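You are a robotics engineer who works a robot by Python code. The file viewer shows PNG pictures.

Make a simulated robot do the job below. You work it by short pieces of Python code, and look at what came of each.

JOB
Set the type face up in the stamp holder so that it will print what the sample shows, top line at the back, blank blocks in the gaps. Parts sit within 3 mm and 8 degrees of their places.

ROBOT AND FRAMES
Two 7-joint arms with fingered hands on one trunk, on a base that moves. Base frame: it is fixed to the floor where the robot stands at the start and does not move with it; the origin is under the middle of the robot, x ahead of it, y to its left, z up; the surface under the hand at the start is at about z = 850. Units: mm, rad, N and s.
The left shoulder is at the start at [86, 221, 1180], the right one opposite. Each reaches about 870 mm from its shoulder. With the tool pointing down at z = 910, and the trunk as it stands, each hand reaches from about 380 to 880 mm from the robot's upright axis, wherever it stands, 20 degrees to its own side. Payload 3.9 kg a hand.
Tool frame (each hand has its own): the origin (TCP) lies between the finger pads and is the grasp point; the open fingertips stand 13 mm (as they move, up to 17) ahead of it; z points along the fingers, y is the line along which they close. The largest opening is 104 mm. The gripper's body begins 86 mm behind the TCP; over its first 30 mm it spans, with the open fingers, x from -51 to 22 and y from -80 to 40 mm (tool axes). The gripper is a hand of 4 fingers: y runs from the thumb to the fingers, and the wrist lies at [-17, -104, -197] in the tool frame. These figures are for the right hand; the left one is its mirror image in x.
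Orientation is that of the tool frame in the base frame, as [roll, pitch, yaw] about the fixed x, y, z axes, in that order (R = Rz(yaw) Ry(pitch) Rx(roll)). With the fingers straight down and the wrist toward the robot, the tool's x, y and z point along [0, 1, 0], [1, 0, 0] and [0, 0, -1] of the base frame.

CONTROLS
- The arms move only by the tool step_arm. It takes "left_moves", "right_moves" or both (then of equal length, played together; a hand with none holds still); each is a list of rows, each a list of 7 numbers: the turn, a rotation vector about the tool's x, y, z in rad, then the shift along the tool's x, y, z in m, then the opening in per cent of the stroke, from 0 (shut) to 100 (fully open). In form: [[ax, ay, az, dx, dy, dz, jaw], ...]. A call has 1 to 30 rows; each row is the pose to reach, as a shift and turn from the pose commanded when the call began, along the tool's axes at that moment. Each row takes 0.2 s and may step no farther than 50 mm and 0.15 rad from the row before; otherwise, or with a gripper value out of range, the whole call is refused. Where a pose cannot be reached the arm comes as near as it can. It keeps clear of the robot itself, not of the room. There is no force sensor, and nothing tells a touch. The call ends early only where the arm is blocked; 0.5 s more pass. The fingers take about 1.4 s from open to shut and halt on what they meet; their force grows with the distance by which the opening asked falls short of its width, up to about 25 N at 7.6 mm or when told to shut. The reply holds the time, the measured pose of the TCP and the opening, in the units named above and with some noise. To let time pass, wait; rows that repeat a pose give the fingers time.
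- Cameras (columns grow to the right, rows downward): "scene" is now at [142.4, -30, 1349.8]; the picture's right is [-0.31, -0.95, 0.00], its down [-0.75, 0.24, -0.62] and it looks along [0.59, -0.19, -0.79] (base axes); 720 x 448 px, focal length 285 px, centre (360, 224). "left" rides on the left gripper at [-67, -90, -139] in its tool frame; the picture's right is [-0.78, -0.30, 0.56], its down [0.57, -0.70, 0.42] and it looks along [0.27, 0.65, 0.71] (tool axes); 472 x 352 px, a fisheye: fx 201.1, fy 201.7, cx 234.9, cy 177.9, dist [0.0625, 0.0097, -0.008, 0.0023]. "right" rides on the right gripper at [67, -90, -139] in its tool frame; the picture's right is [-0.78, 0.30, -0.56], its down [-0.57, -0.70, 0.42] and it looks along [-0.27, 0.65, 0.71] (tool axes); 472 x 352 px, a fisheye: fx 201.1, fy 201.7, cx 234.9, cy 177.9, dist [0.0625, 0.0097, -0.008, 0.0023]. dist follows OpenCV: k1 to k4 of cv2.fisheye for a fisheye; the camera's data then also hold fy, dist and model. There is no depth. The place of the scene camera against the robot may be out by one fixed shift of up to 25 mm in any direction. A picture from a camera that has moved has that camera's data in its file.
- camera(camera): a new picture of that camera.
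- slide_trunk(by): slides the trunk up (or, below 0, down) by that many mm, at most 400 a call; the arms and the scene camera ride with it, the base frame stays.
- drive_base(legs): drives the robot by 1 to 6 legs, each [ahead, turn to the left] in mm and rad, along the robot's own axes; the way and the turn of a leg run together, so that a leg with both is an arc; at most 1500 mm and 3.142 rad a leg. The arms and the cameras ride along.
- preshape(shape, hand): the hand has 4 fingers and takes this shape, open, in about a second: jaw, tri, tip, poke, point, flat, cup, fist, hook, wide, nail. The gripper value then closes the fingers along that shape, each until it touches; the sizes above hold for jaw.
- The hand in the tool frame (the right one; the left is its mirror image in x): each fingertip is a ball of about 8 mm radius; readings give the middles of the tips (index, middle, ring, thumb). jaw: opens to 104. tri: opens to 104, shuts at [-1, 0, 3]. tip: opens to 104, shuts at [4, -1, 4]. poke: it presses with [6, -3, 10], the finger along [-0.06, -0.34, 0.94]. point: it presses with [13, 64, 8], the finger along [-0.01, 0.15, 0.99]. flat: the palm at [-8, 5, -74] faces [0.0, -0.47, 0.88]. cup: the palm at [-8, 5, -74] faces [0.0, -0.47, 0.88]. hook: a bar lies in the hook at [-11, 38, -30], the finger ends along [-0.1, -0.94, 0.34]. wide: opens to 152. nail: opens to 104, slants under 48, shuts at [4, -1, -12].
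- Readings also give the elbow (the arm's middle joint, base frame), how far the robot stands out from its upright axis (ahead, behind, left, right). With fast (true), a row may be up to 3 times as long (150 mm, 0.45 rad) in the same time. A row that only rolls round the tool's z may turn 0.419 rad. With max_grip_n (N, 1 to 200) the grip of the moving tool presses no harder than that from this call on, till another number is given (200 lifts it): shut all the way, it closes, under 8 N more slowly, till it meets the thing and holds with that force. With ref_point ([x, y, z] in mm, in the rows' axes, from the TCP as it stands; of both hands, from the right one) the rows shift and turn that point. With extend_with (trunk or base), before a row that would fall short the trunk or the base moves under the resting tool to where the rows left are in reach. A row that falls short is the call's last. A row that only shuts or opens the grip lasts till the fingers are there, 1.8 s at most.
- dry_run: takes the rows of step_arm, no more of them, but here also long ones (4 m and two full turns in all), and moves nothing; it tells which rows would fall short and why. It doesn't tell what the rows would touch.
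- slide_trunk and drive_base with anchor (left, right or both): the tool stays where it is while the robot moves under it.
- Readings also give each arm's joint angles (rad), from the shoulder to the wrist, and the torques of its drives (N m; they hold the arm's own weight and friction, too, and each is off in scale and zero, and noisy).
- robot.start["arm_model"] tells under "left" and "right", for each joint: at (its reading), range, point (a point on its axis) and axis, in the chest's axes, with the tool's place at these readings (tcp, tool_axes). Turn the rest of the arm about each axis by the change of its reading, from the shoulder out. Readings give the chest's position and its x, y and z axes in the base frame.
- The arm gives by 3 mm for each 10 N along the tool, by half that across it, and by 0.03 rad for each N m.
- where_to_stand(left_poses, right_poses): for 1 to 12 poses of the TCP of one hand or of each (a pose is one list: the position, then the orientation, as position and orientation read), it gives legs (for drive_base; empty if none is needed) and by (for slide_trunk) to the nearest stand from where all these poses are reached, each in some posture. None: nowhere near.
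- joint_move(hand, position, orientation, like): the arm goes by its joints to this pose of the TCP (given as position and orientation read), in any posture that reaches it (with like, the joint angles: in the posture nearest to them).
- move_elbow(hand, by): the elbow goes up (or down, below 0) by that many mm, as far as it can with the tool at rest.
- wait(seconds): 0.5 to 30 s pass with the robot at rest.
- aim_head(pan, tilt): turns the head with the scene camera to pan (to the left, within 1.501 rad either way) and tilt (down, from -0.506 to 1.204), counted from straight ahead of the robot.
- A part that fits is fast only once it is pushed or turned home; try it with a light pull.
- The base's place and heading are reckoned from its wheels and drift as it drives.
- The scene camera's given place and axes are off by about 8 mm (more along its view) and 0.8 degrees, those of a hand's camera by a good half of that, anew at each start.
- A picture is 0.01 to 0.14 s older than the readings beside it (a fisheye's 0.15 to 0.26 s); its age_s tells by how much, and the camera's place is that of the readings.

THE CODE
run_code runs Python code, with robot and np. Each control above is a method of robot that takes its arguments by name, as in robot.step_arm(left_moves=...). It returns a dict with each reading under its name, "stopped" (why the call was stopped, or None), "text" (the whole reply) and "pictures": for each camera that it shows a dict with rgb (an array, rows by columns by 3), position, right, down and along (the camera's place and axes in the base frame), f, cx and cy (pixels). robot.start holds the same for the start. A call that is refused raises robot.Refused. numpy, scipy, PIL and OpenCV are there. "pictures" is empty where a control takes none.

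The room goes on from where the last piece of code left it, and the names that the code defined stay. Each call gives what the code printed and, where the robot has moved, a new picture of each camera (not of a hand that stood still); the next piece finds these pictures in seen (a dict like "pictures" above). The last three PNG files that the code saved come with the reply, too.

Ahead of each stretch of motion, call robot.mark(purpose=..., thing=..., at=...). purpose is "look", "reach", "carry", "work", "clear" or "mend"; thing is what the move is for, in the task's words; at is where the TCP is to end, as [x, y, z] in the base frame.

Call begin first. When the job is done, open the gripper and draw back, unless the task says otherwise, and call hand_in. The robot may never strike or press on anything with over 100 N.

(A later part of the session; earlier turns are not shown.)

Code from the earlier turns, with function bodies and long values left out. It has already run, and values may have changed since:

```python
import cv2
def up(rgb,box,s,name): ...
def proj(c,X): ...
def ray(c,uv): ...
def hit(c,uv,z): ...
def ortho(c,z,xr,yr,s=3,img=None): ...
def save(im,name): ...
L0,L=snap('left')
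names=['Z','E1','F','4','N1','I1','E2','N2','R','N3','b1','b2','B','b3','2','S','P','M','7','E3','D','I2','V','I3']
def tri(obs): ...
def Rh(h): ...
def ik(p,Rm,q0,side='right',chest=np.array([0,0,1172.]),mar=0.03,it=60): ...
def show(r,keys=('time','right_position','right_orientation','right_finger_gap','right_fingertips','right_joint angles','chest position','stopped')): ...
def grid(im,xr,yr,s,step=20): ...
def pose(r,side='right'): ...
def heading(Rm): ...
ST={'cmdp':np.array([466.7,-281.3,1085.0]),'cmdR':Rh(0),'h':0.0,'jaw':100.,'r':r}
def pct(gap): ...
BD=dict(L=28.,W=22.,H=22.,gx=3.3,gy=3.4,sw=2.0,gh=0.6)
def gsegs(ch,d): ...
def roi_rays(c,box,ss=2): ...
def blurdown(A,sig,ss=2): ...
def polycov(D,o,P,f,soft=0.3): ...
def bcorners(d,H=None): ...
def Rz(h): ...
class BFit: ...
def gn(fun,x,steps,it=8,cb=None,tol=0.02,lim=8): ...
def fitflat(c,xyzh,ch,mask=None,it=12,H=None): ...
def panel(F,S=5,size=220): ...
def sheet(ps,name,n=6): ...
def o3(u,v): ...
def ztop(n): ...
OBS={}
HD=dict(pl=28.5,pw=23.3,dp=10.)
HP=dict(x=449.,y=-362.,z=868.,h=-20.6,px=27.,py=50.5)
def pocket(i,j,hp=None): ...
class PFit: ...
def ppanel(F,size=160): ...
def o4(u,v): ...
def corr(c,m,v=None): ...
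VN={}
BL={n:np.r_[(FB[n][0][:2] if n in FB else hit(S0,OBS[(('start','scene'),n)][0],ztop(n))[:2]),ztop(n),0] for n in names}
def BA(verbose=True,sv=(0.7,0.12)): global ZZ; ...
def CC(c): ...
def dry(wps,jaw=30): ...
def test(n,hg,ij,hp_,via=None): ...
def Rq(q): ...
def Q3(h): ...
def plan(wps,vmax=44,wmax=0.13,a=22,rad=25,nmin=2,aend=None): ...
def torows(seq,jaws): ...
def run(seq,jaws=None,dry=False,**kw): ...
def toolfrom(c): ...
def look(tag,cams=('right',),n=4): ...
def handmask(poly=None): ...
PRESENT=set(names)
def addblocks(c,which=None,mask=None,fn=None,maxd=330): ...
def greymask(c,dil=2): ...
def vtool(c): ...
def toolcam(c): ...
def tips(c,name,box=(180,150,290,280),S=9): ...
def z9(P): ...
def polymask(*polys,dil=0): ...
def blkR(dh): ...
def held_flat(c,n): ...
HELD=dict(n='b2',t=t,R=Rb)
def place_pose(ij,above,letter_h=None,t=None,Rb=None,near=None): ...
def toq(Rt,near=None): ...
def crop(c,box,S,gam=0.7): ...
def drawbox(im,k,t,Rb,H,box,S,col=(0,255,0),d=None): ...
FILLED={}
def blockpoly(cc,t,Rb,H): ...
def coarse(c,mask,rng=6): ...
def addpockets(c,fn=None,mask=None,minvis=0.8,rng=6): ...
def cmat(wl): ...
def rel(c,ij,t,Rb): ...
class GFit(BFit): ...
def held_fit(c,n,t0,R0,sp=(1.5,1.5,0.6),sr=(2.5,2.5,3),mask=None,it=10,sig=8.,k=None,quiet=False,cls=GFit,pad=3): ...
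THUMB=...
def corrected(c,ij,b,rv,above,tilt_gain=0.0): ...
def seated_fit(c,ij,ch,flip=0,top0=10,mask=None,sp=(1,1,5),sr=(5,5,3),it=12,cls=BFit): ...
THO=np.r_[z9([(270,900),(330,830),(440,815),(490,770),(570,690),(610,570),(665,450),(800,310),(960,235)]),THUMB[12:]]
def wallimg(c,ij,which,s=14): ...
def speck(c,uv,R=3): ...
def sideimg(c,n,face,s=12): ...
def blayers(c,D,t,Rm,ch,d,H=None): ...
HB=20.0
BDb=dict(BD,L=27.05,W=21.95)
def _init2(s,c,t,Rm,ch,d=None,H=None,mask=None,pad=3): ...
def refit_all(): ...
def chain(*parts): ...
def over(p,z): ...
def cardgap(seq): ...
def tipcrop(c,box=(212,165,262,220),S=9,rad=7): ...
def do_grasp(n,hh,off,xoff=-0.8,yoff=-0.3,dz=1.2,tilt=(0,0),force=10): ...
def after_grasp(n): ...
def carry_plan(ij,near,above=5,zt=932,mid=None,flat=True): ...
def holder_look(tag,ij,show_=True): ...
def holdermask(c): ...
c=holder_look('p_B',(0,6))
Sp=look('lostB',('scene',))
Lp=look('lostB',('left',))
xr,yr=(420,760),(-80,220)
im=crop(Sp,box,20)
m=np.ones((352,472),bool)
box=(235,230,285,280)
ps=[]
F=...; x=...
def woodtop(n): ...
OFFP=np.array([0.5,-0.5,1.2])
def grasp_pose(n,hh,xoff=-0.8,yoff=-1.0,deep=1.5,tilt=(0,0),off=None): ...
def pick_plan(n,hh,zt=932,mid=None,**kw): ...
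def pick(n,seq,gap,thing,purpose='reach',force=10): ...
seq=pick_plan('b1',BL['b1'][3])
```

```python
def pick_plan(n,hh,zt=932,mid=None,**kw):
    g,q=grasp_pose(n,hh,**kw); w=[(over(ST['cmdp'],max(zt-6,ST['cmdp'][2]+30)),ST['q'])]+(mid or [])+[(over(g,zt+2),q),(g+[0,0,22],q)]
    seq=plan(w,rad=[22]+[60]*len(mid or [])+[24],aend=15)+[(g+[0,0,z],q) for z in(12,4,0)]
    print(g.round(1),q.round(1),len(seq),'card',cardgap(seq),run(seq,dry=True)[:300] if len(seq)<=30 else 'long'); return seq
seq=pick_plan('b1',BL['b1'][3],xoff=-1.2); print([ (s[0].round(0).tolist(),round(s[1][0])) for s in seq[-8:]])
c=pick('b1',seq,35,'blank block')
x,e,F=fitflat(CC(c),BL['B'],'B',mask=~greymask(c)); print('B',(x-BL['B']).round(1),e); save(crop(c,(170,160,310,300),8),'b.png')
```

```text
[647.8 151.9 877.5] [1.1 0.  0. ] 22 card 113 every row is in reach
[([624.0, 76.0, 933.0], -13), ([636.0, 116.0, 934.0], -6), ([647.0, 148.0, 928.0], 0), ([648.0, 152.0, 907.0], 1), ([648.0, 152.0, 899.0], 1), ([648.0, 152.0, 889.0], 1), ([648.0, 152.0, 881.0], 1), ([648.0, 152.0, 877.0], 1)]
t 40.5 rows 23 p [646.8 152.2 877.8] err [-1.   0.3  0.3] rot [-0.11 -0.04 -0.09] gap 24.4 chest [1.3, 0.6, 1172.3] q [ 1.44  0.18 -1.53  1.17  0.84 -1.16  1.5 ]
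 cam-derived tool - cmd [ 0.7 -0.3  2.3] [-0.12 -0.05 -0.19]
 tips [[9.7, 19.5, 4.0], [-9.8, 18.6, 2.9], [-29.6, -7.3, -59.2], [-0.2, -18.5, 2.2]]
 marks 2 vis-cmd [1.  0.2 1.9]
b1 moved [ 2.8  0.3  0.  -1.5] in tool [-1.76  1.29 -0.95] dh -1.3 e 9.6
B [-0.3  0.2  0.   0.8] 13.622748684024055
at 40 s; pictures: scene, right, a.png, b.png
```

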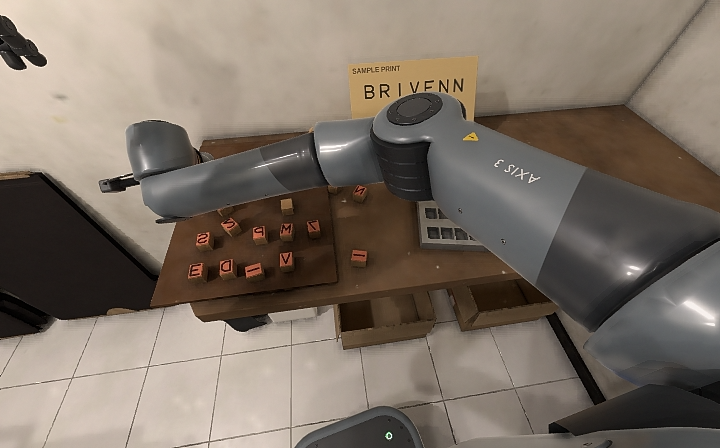

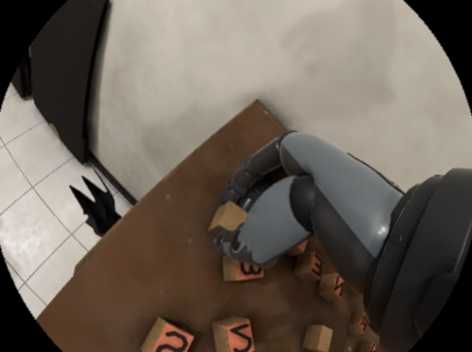

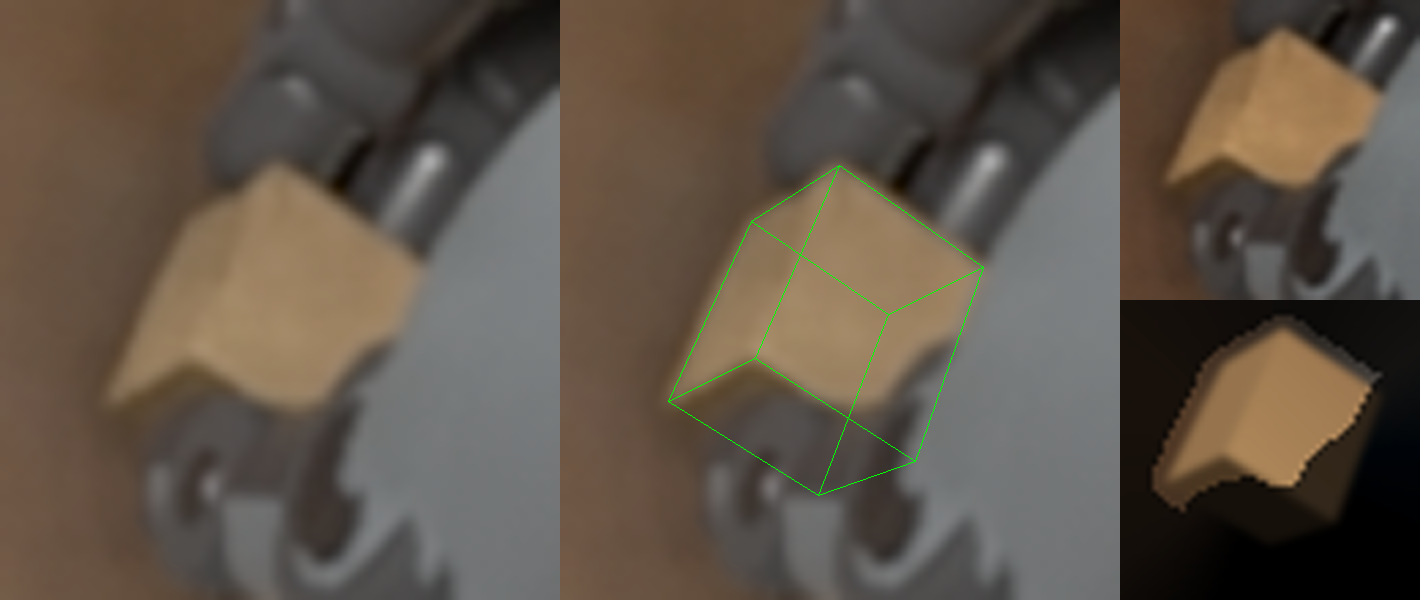

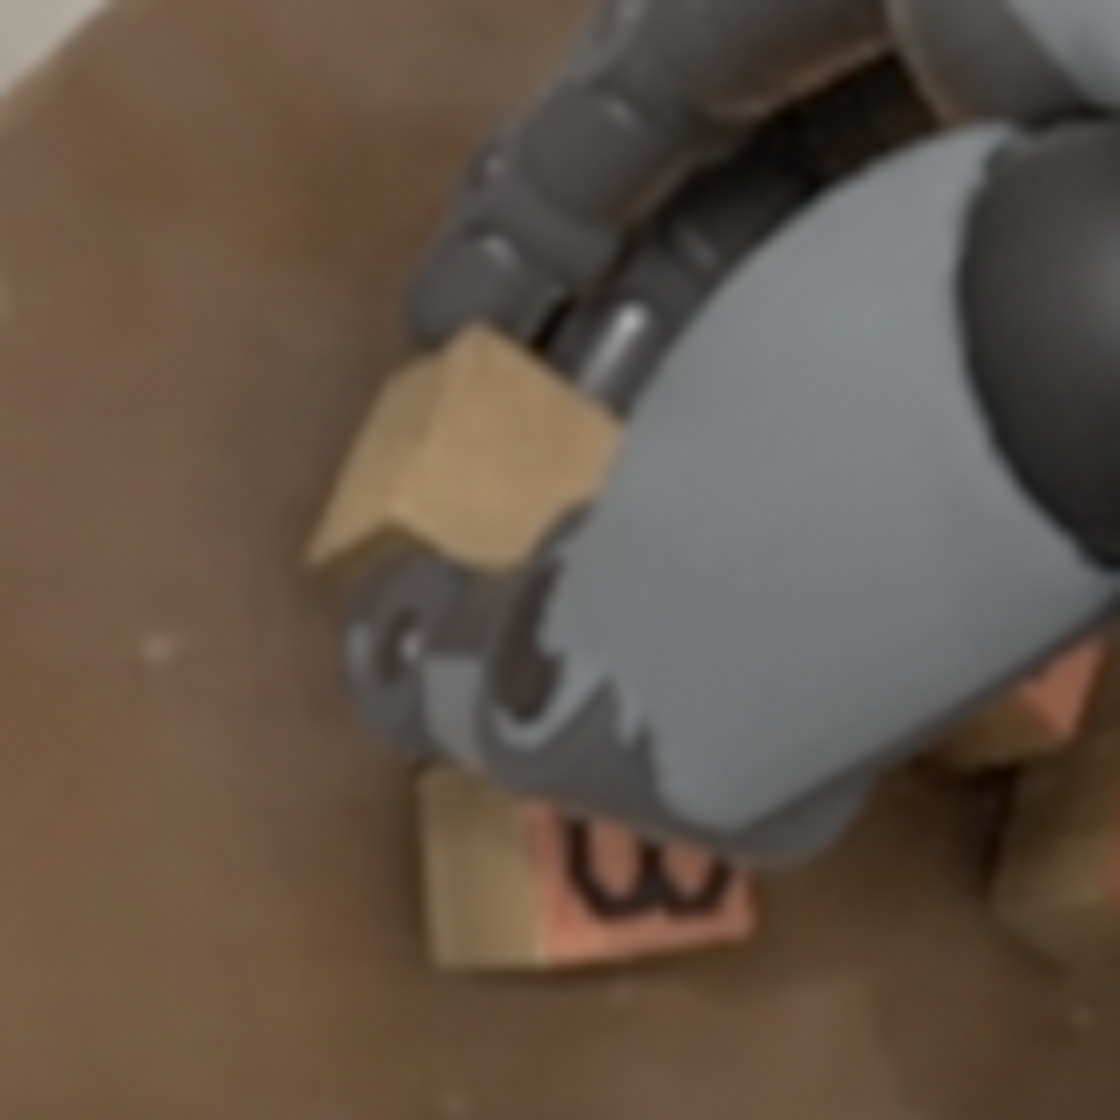

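```python
OFF=np.array([0.5,-0.6,1.2])
def carry_plan(ij,near,above=4,zt=932,mid=None,flat=True):
    p,q=place_pose(ij,above,near=near); p=p-OFF
    if flat: q[1:]=0
    s0=ST['cmdp']; q0=ST['q']; keep=dict(ST)
    w=[(over(s0,max(zt,s0[2]+54)),q0)]+(mid or [])+[(over(p,zt),q),(p,q)]
    seq=plan(w,rad=[24]+[60]*len(mid or [])+[22],a=16,aend=13); print(p.round(1),q.round(1),len(seq),'card',cardgap(seq),run(seq,dry=True)[:300] if len(seq)<=30 else 'long'); return seq
def carry(seq,ij,thing,purpose='carry'):
    robot.mark(purpose=purpose,thing=thing,at=(seq[-1][0]-[0,0,8]).round().tolist())
    r=run(seq); print(' tips',r['right_fingertips'],'elbow',r['right_elbow'])
    if r['right_finger_gap']<10: print('LOST'); return None
    return holder_look('p_'+HELD['n'],ij)
HB=20.4
seq=carry_plan((1,0),-21); c=carry(seq,(1,0),'blank block')
```

```text
[ 469.2 -283.8  891.9] [-20.   0.   0.] 16 card 128 every row is in reach
t 44.8 rows 16 p [ 468.3 -285.3  893.9] err [-0.9 -1.5  2. ] rot [0.31 0.17 0.16] gap 22.8 chest [-0.3, -0.2, 1171.3] q [ 0.57  1.69 -1.05  2.48  0.55 -1.13  1.69]
 tips [[9.1, 18.7, 4.1], [-11.2, 18.7, 3.7], [-30.3, -5.0, -64.3], [0.5, -18.4, 2.9]] elbow [136.7, -503.0, 1199.5]
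 cam-derived tool - cmd [ 0.1 -2.1  2.3] [0.2  0.15 0.06]
 coarse [-1.  -1.5  0. ] pockets 9
 vis-cmd [ 0.72 -1.57  1.49] VN [-0.56 -0.09  0.59 -0.08  0.12  0.01]
 held change [-0.83 -0.3   0.37  1.16  2.5  -0.12] bottom [ 0.06 -0.72  0.34] e 3.5
  free   [-0.19 -0.6   3.78] [2.75 1.5  0.28]
 held change [-0.17 -0.59  0.18  0.    0.   -0.27] bottom [-0.17 -0.59  0.18] e 3.7
  notilt [-0.06 -0.83  3.94] [0.28 0.27 0.44]
  as gripped [ 0.53 -0.65  4.13] [0.28 0.27 0.17]
at 45 s; pictures: scene, right, a.png
```

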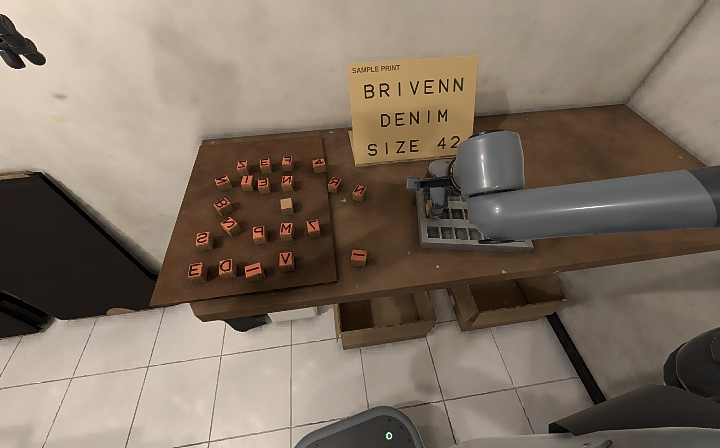

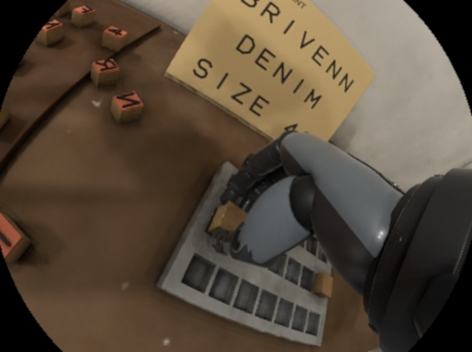

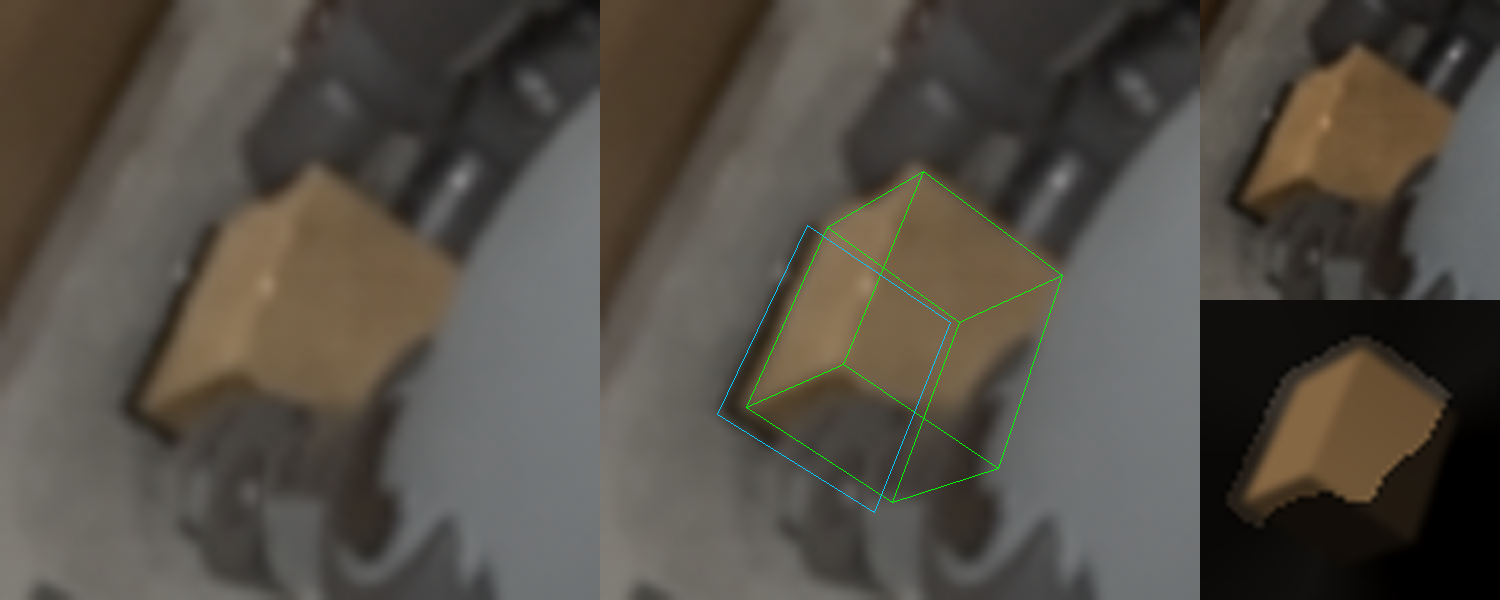

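```python
def profile(c,ij,axis,sg,span,rng=(6,20)):
    cc=CC(c); Rh_=Rz(HP['h']); u=np.arange(rng[0],rng[1],0.25); v=np.linspace(span[0],span[1],15); U,V=np.meshgrid(u*sg,v)
    L=np.stack([V,U,0*U],-1) if axis=='y' else np.stack([U,V,0*U],-1); uv=proj(cc,L@Rh_.T+pocket(*ij)).astype(np.float32)
    return u,cv2.remap(c['rgb'],uv[...,0],uv[...,1],cv2.INTER_CUBIC).mean(0)
def edge_on_rim(c,ij,t,Rb,pt):
    p,Rm=vtool(c); cc=CC(c); X=p+Rm@(t+Rb@np.array(pt)); return (Rz(HP['h']).T@(hit(cc,proj(cc,X),HP['z'])-pocket(*ij)))[:2].round(2)
u,P=profile(c,(1,0),'y',1,(-9,9),(4,17))
for a,b in zip(u[::2],P[::2]): print(a,b.round(0),round(b[0]-b[2]))
print('model: pocket edge',HD['pw']/2,'block foot edge',edge_on_rim(c,(1,0),HELD['t2'],HELD['R2'],[0,BDb['W']/2,-HB]))
u,P=profile(c,(2,0),'y',1,(-9,9),(7,17)); print([(a,round(b[1])) for a,b in zip(u[::2].tolist(),P[::2])])
Fs=addpockets(c,'a.png',rng=0); print({k:(F.x.round(1).tolist(),round(float(F.e),1)) for k,F in Fs.items()})
```

```text
4.0 [91. 70. 45.] 47
4.5 [92. 71. 45.] 47
5.0 [93. 71. 46.] 47
5.5 [95. 72. 47.] 48
6.0 [96. 73. 48.] 48
6.5 [97. 74. 49.] 48
7.0 [96. 75. 50.] 47
7.5 [95. 74. 50.] 45
8.0 [90. 71. 49.] 41
8.5 [81. 64. 45.] 36
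9.0 [67. 52. 36.] 30
9.5 [49. 38. 25.] 24
10.0 [34. 26. 16.] 18
10.5 [27. 21. 14.] 13
11.0 [29. 25. 20.] 9
11.5 [38. 35. 31.] 7
12.0 [47. 45. 41.] 7
12.5 [54. 51. 47.] 7
13.0 [57. 54. 50.] 7
13.5 [58. 55. 51.] 7
14.0 [60. 57. 52.] 8
14.5 [62. 59. 54.] 8
15.0 [64. 62. 56.] 8
15.5 [67. 64. 58.] 8
16.0 [68. 65. 60.] 9
16.5 [69. 67. 61.] 9
model: pocket edge 11.45 block foot edge [2.12 8.97]
[(7.0, 35), (7.5, 34), (8.0, 34), (8.5, 33), (9.0, 32), (9.5, 28), (10.0, 24), (10.5, 26), (11.0, 38), (11.5, 58), (12.0, 78), (12.5, 93), (13.0, 99), (13.5, 99), (14.0, 97), (14.5, 97), (15.0, 97), (15.5, 97), (16.0, 97), (16.5, 97)]
 coarse [0. 0. 0.] pockets 9
{(1, 4): ([0.0, -0.0], 5.5), (1, 5): ([0.1, -0.3], 3.9), (2, 0): ([0.1, -0.1], 5.0), (2, 1): ([0.1, 0.0], 6.2), (2, 2): ([0.1, -0.0], 4.9), (2, 3): ([-0.0, 0.1], 4.5), (2, 4): ([-0.0, -0.1], 4.8), (2, 5): ([-0.1, -0.1], 4.5), (2, 6): ([0.0, 0.0], 5.6)}
at 45 s; pictures: a.png
```

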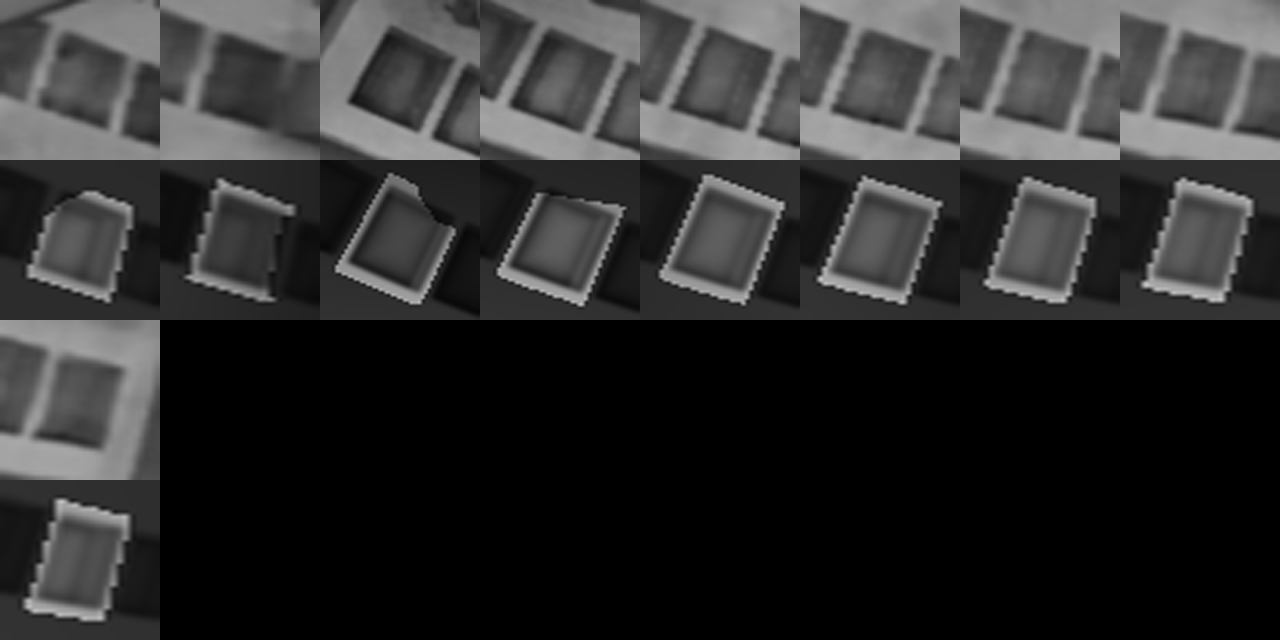

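```python
def insert(ij,depth=4.0,b=None,rv=None,tg=0.0):
    c=HELD['c']; b=HELD['b'] if b is None else np.array(b,float); rv=HELD['rv'] if rv is None else np.array(rv,float)
    p1,q1=corrected(c,ij,b,rv,min(2.2,b[2]-0.5),tg); p2,q2=corrected(c,ij,b,rv,-depth,tg); base=vtool(c)[0]-c['cmd'][0]
    r=run([(p1,q1),(p1+(p2-p1)*0.5,q2),(p2,q2)]); c=look('i_'+HELD['n']); addpockets(c,rng=2); BA(False)
    d=vtool(c)[0]-ST['cmdp']-base; print(' held back by',(Rz(HP['h']).T@d).round(2),'TCP over rim',round(vtool(c)[0][2]-HP['z'],1),'foot if unmoved',*[v.round(2) for v in rel(c,ij,HELD['t2'],HELD['R2'])])
    box=(190,180,265,255); H=HB if HELD['n'][0]=='b' else BD['H']; c0=HELD['c']
    save(np.hstack([drawbox(crop(q,box,9),toolcam(c),HELD['t2'],HELD['R2'],H,box,9) for q in(c0,c)]),'a.png'); HELD['ci']=c; HELD['short']=d[2]; return c
c=insert((1,0),b=[-0.1,-0.4,3.85],rv=[0,0,0.3])
```

```text
t 45.7 rows 3 p [ 469.7 -285.1  885.4] err [ 0.2 -1.6  1.3] rot [ 0.07 -0.31 -0.06] gap 22.8 chest [0.1, -0.2, 1171.3] q [ 0.56  1.66 -1.07  2.46  0.5  -1.14  1.71]
 cam-derived tool - cmd [-0.2 -1.9  1.8] [-0.01 -0.27 -0.13]
 coarse [-1.5  1.   0. ] pockets 9
 held back by [ 0.29 -0.23  1.3 ] TCP over rim 17.2 foot if unmoved [ 0.46 -0.44 -2.56] [ 2.58  0.93 -0.22]
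at 46 s; pictures: scene, right, a.png
```

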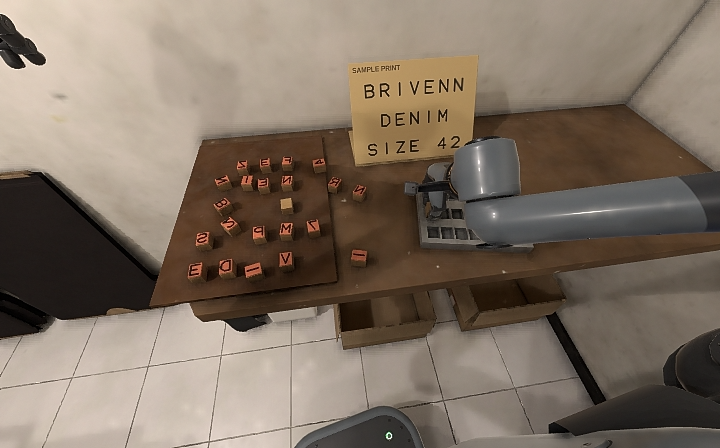

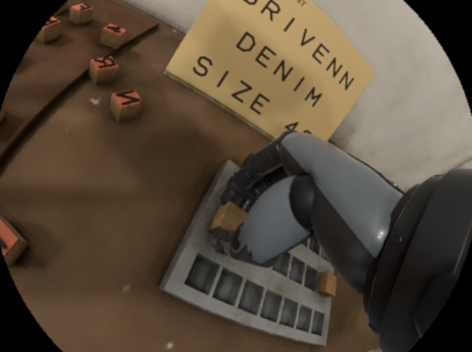

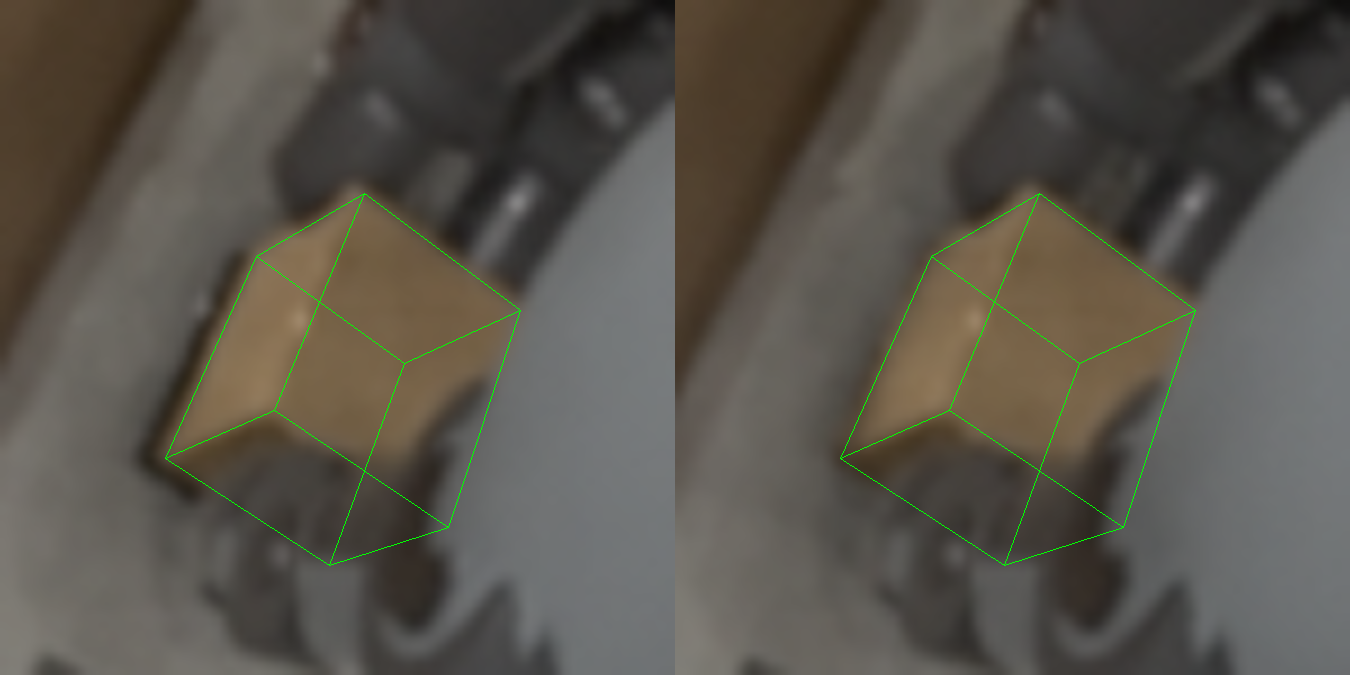

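```python
def release(ij,thing,gap=35,lift=0):
    robot.mark(purpose='clear',thing=thing,at=(ST['cmdp']+[0,0,lift]).round().tolist())
    r=run([(ST['cmdp']+[0,0,lift],ST['q'])],[pct(gap)]); n=HELD['n']; c=look('o_'+n); addpockets(c,rng=2); BA(False); FILLED[ij]=(n,HELD.get('flip',0))
    top=13.4 if n[0]=='b' else 15.2; ch=n[0]
    x,F=seated_fit(c,ij,ch,flip=HELD.get('flip',0),top0=top,mask=~polymask(THO if gap>33 else THUMB),sp=(.5,.5,5),sr=(2,2,3)); print(' seated: xy',x[:2].round(1),'top over rim',x[2].round(1),'tilt,turn',x[3:].round(1),'e',F.rms.round(1))
    box=(190,180,265,255); im=crop(c,box,9); save(np.hstack([im,drawbox(im.copy(),CC(c),pocket(*ij)+[0,0,top],Rz(HP['h']),top,box,9)]),'a.png'); return c
c=release((1,0),'blank block')
```

```text
t 47.0 rows 1 p [ 469.6 -284.9  885.6] err [ 0.1 -1.4  1.5] rot [ 0.07 -0.31 -0.06] gap 33.0 chest [0.1, -0.1, 1171.3] q [ 0.56  1.66 -1.07  2.46  0.5  -1.14  1.71]
 cam-derived tool - cmd [-0.3 -1.7  2. ] [ 0.02 -0.28 -0.12]
 coarse [-1.5 -0.5  0. ] pockets 9
 seated: xy [ 0.9 -0.4] top over rim 11.5 tilt,turn [-2.2 -0.8 -0.1] e 8.2
at 47 s; pictures: scene, right, a.png
```

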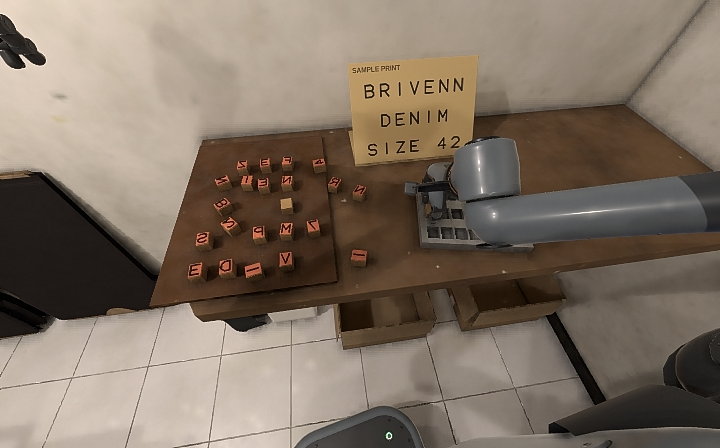

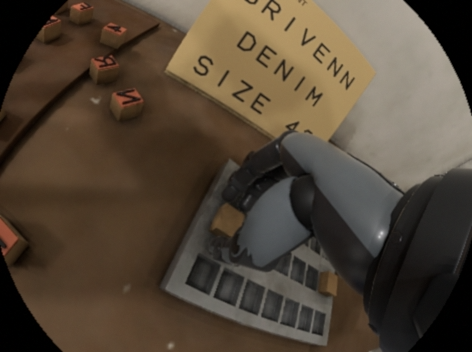

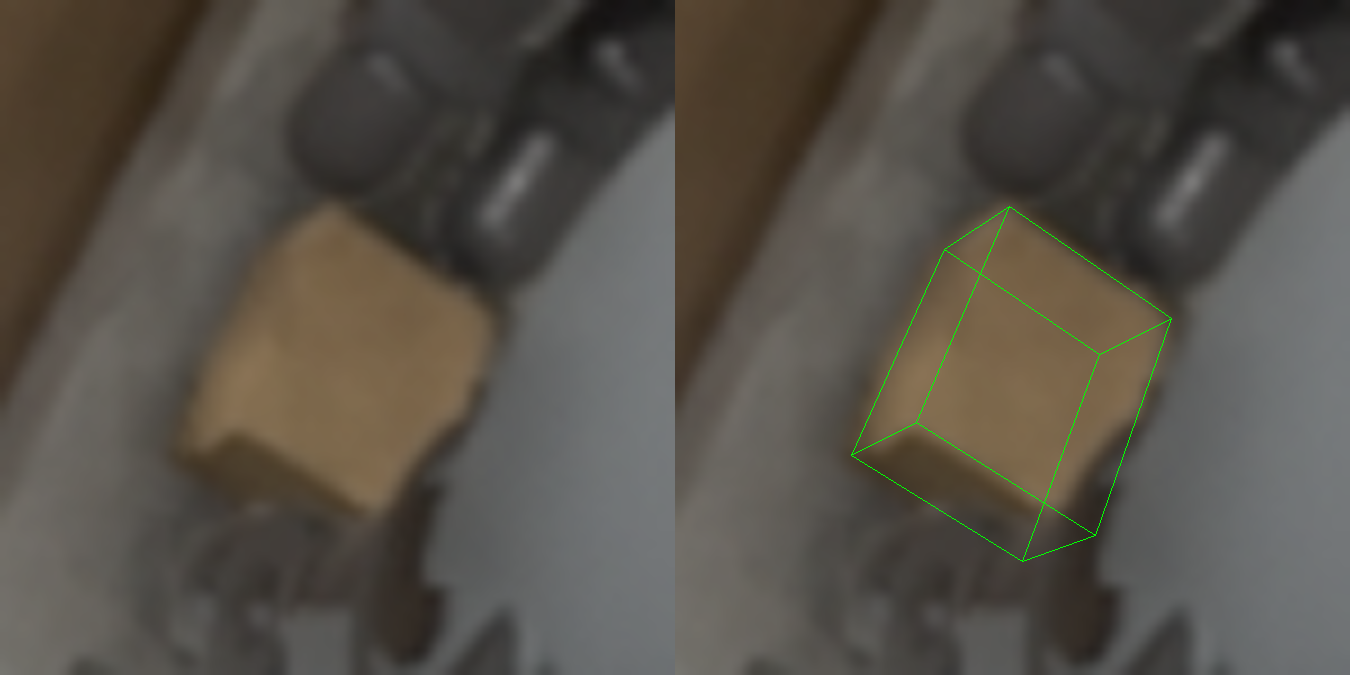

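```python
OFFP=np.array([0.7,-0.3,1.4])
seq=pick_plan('B',BL['B'][3]-90,xoff=-1.0,yoff=0.0,deep=2.2)
c=pick('B',seq,30,'type block B',purpose='mend')
```

```text
[617.7 122.9 876.3] [27.7  0.   0. ] 17 card 132 every row is in reach
t 52.0 rows 18 p [617.1 121.3 876.7] err [-0.6 -1.6  0.4] rot [ 0.01 -0.02 -0.07] gap 16.8 chest [1.5, 0.1, 1172.0] q [ 1.16  0.38 -1.26  1.47  0.69 -1.08  0.96]
 cam-derived tool - cmd [ 1.  -1.3  1.9] [-0.02 -0.07 -0.09]
 tips [[7.9, 16.2, 3.7], [-11.1, 16.2, 3.6], [-29.9, -7.4, -58.4], [-0.1, -18.3, 3.5]]
 marks 6 vis-cmd [-2.9 -7.1  6.5]
B moved [ 1.8  1.3  0.  17.1] in tool [5.82 9.81 2.19] dh 106.3 e 23.9
at 52 s; pictures: scene, right, a.png
```

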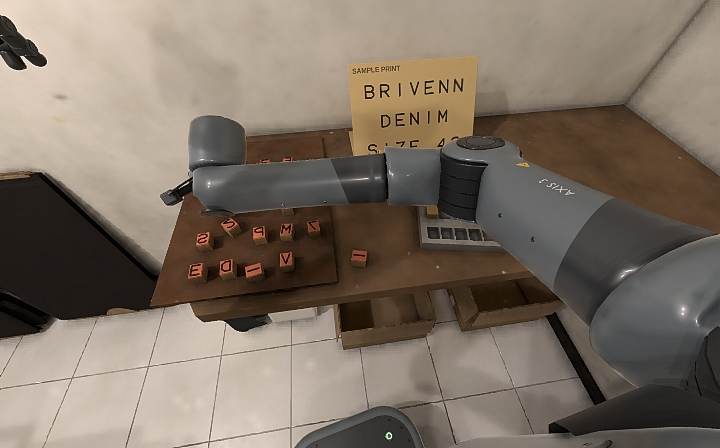

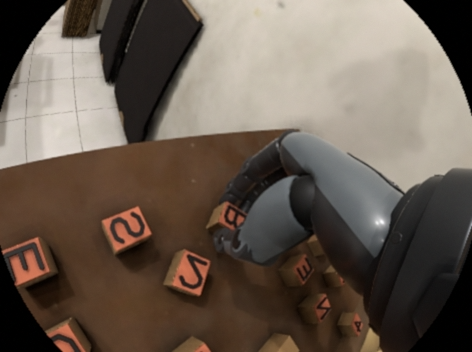

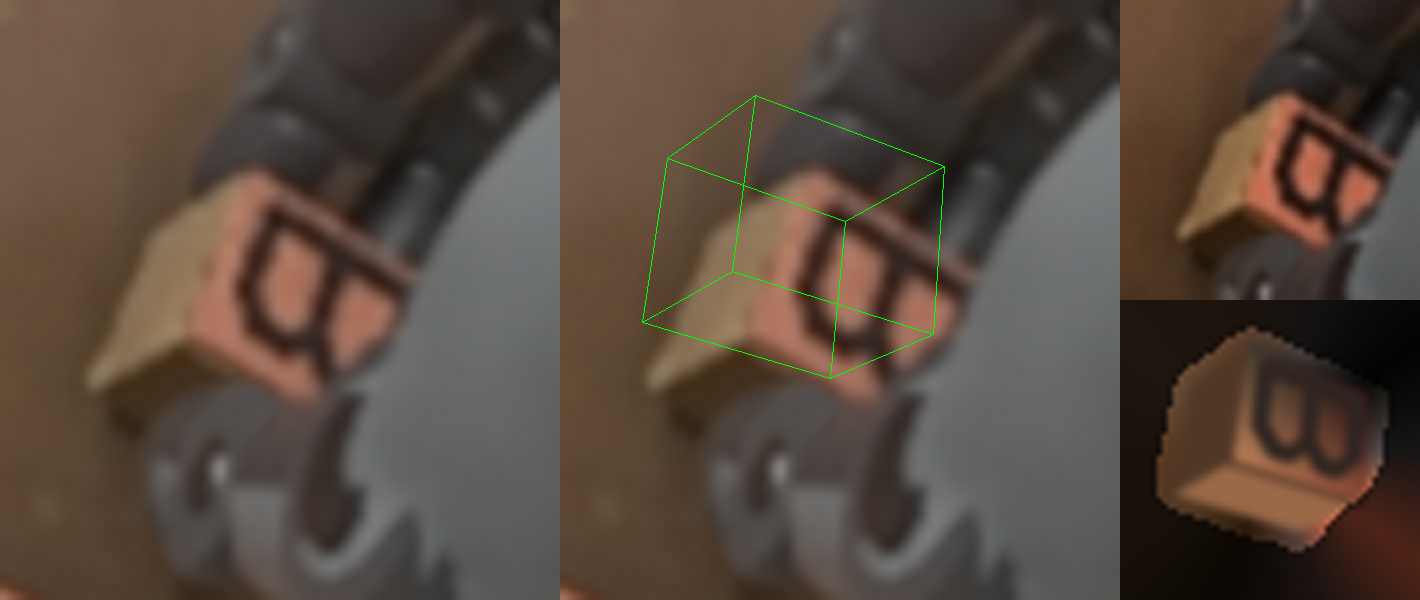

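```python
def dropview(key):
    for k in [k for k in OBS if k[0]==key]: del OBS[k]
    VN.pop(key,None)
dropview(('g_B','right')) if False else None
print([k[1] for k in OBS if k[0]==('g_B','right')])
# the tag of this picture was used before, so the old observations belong to the earlier picture
dropview(('g_B','right')); dropview(('p_B','right')); BA(False)
CNT=[0]; _look=look
def look(tag,cams=('right',),n=4):
    CNT[0]+=1; return _look(f'{tag}#{CNT[0]}',cams,n)
def addblocks(c,which=None,mask=None,fn=None,maxd=300):
    cc=CC(c); key=(c['tag'],c['cam']); ps=[]; out={}
    if mask is None: mask=~(greymask(c)|handmask())&(c['rgb'].sum(-1)>25)
    cand=[]
    for n in (which or [n for n in names if n in PRESENT]):
        uv=proj(cc,BL[n][:3])
        if not(16<uv[0]<456 and 16<uv[1]<338) or np.hypot(*(uv-[235,178]))>225 or np.linalg.norm(BL[n][:3]-cc['position'])>maxd: continue
        T,_=bcorners(BD); m=np.zeros((352,472),np.uint8); cv2.fillPoly(m,[proj(cc,T@Rz(BL[n][3]).T+BL[n][:3]).round().astype(np.int32)],1)
        if mask[m>0].mean()>0.75: cand.append(n)
    fit=lambda n,d:fitflat(cc,BL[n]+d,n[0],mask=mask,it=8,H=HB if n[0]=='b' else None)
    R_={n:fit(n,0) for n in cand}
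    if not R_: return out
    med=np.median([R_[n][0]-BL[n] for n in cand],0)*[1,1,0,0]
    for n in cand:
        if np.abs(R_[n][0]-BL[n]-med)[:2].max()>1.0: R_[n]=fit(n,med)
        x,e,F=R_[n]; d=x-BL[n]
        if np.abs(d-med)[:2].max()>1.5 or abs(d[3])>3 or e>17: print('  skip',n,d.round(1),round(e,1)); OBS.pop((key,n),None); continue
        out[n]=d.round(1)[[0,1,3]].tolist(); OBS[(key,n)]=(proj(cc,x[:3]),x[3]); ps.append(panel(F,size=160))
    if fn and ps: sheet(ps,fn,8)
    return out
def held_flat(c,n):
    cc=CC(c); p,Rm=vtool(c); best=None
    for dy in(0,-1.5,1.5):
        s=BL[n].copy(); s[:2]=(p+Rm@[-1.5,dy,0])[:2]; q=fitflat(cc,s,n[0],mask=~polymask(THUMB),it=10,H=HB if n[0]=='b' else None)
        if best is None or q[1]<best[1]: best=q
    x,e,F=best; t=Rm.T@(x[:3]-p); Rb=Rm.T@Rz(x[3]); print(n,'moved',(x-BL[n]).round(1),'in tool',t.round(2),'dh',round(x[3]-heading(Rm),1),'e',round(e,1)); return t,Rb,F
BA(); c=after_grasp('B')
```

```text
['F', 'N2', 'b1', 'b3', '2', 'S', 'P', 'M', 'E3', 'D', '4', 'E2']
right [ 4.32 -1.61  1.25  0.11  0.03 -0.34] sd [1.32 1.1  1.58 0.07 0.07 0.06]
left [ 1.41  3.72 -1.42  0.15 -0.4  -0.33] sd [1.63 1.58 1.81 0.15 0.17 0.14]
scene [-4.38  6.23 27.1   0.44  0.   -0.07] sd [1.27 1.76 1.85 0.12 0.12 0.1 ]
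z [881.8 873.    1.9] [2.2 2.2 0.2] {'x': 440.4, 'y': -361.66, 'z': 869.5, 'h': -21.37, 'px': 26.94, 'py': 49.94} [0.69 0.69 2.22 0.08 0.06 0.11]
('g_b1', 'right') 2 rms 0.05 [-0.42 -0.22  0.32 -0.04  0.06 -0.02]
('g_b2', 'right') 9 rms 0.04 [ 0.31 -0.02 -0.15  0.   -0.04 -0.05]
('hB', 'right') 12 rms 0.07 [-0.07  0.33 -1.4   0.13 -0.01 -0.05]
('i_b1', 'right') 9 rms 0.11 [ 0.46 -1.03 -0.26 -0.08 -0.05  0.06]
('i_b2', 'right') 18 rms 0.09 [ 0.32  0.82 -0.1  -0.   -0.04  0.08]
('lostB', 'left') 22 rms 0.1 [ 0.04  0.06  0.29 -0.01  0.02 -0.04]
('lostB', 'scene') 23 rms 0.08 [-0.04  0.01  0.14  0.01  0.    0.01]
('o_b1', 'right') 9 rms 0.09 [-0.14 -0.68  0.38 -0.09  0.02  0.01]
('o_b2', 'right') 18 rms 0.08 [ 0.36  0.78 -0.24  0.03 -0.01  0.07]
('p2_b2', 'right') 18 rms 0.1 [-0.25  0.03 -0.11  0.07 -0.01 -0.08]
('p_b1', 'right') 9 rms 0.06 [-0.58  0.12  0.51 -0.06  0.12  0.  ]
('p_b2', 'right') 19 rms 0.09 [ 0.3  -0.84  0.23 -0.06 -0.02 -0.11]
('pre_B', 'right') 12 rms 0.11 [0.21 0.31 0.1  0.02 0.01 0.03]
('pre_b2', 'right') 9 rms 0.06 [ 0.34  0.29  1.01  0.04 -0.09  0.05]
('start', 'left') 23 rms 0.09 [ 0.04  0.14 -0.37  0.02 -0.07 -0.  ]
('start', 'right') 36 rms 0.09 [-0.61  0.03 -0.22  0.05  0.05 -0.04]
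('start', 'scene') 45 rms 0.14 [ 0.03  0.   -0.08  0.01 -0.   -0.02]
 cam-derived tool - cmd [ 1.  -1.3  1.9] [-0.02 -0.07 -0.09]
 tips [[7.9, 16.2, 3.7], [-11.1, 16.2, 3.6], [-29.9, -7.4, -58.4], [-0.1, -18.3, 3.5]]
 marks 4 vis-cmd [ 0.9 -0.9  1.4]
B moved [-0.3 -0.4  0.   1.6] in tool [-0.48 -0.37 -4.16] dh 91.8 e 13.1
at 52 s; pictures: a.png
```

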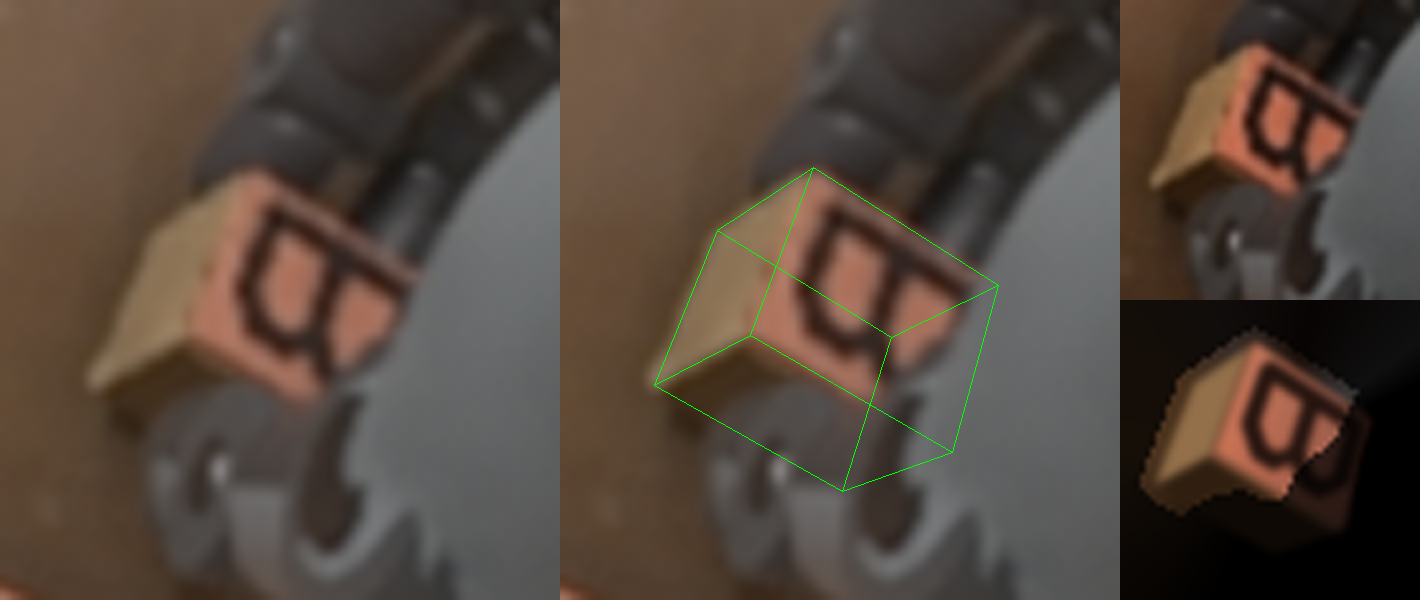

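```python
def holder_look(tag,ij):
    c=look(tag); Fs=addpockets(c,rng=3.5); BA(False); print(' vis-cmd',(vtool(c)[0]-ST['cmdp']).round(2),'VN',VN[(c['tag'],'right')].round(2))
    n=HELD['n']; H=HB if n[0]=='b' else BD['H']; cc=CC(c)
    mask=~polymask(THUMB,*[blockpoly(cc,pocket(*k)+[0,0,16],Rz(HP['h']),16) for k in FILLED if 0],dil=0)
    ta,Ra,Fa=held_fit(c,n,HELD['t'],HELD['R'],mask=mask); A=rel(c,ij,ta,Ra); print('  free  ',*[v.round(2) for v in A])
    tb,Rb,Fb=held_fit(c,n,HELD['t'],HELD['R'],sr=(.01,.01,3),mask=mask); Bq=rel(c,ij,tb,Rb); print('  notilt',*[v.round(2) for v in Bq])
    print('  as gripped',*[v.round(2) for v in rel(c,ij,HELD['t'],HELD['R'])])
    HELD.update(t2=ta,R2=Ra,b=0.65*A[0]+0.35*Bq[0],rv=0.65*A[1]+0.35*Bq[1],c=c)
    box=(190,180,265,255); im=crop(c,box,8); im2=drawbox(im.copy(),toolcam(c),ta,Ra,H,box,8); drawbox(im2,CC(c),pocket(*ij),Rz(HP['h']),0.01,box,8,(0,200,255),dict(L=HD['pl'],W=HD['pw']))
    save(np.hstack([im,im2,cv2.resize(panel(Fa,size=300),(300,600))]),'a.png'); return c
robot.mark(purpose='carry',thing='type block B',at=[458,-456,886])
cg=c; s0=ST['cmdp'].copy()
r=run([(s0+[0,0,5],ST['q']),(s0+[0,0,14],ST['q'])]); c=look('l_B'); print(r['right_fingertips'])
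held_fit(cg,'B',HELD['t'],HELD['R'],cls=BFit,sig=14); t,Rb,F=held_fit(c,'B',HELD['t'],HELD['R'],cls=BFit,sig=14)
box=(190,180,265,255); save(np.hstack([drawbox(crop(q,box,9),toolcam(c),HELD['t'],HELD['R'],BD['H'],box,9) for q in(cg,c)]),'a.png')
```

```text
t 52.9 rows 2 p [618.3 122.6 891.9] err [ 0.6 -0.3  1.6] rot [ 0.01 -0.02 -0.07] gap 16.8 chest [1.5, 0.1, 1172.0] q [ 1.17  0.39 -1.24  1.49  0.71 -1.1   0.95]
 cam-derived tool - cmd [ 0.2 -1.6  1.8] [ 0.03 -0.14 -0.19]
[[7.9, 16.2, 3.7], [-11.1, 16.2, 3.6], [-29.8, -4.9, -63.2], [-0.1, -18.3, 3.5]]
 held change [-0.57  0.98  1.57  2.8   0.97  0.03] bottom [-0.2  -0.09  1.54] e 11.0
 held change [-0.63  0.95  1.52  2.91  1.69 -0.16] bottom [ 0.02 -0.17  1.48] e 12.7
at 53 s; pictures: scene, right, a.png
```

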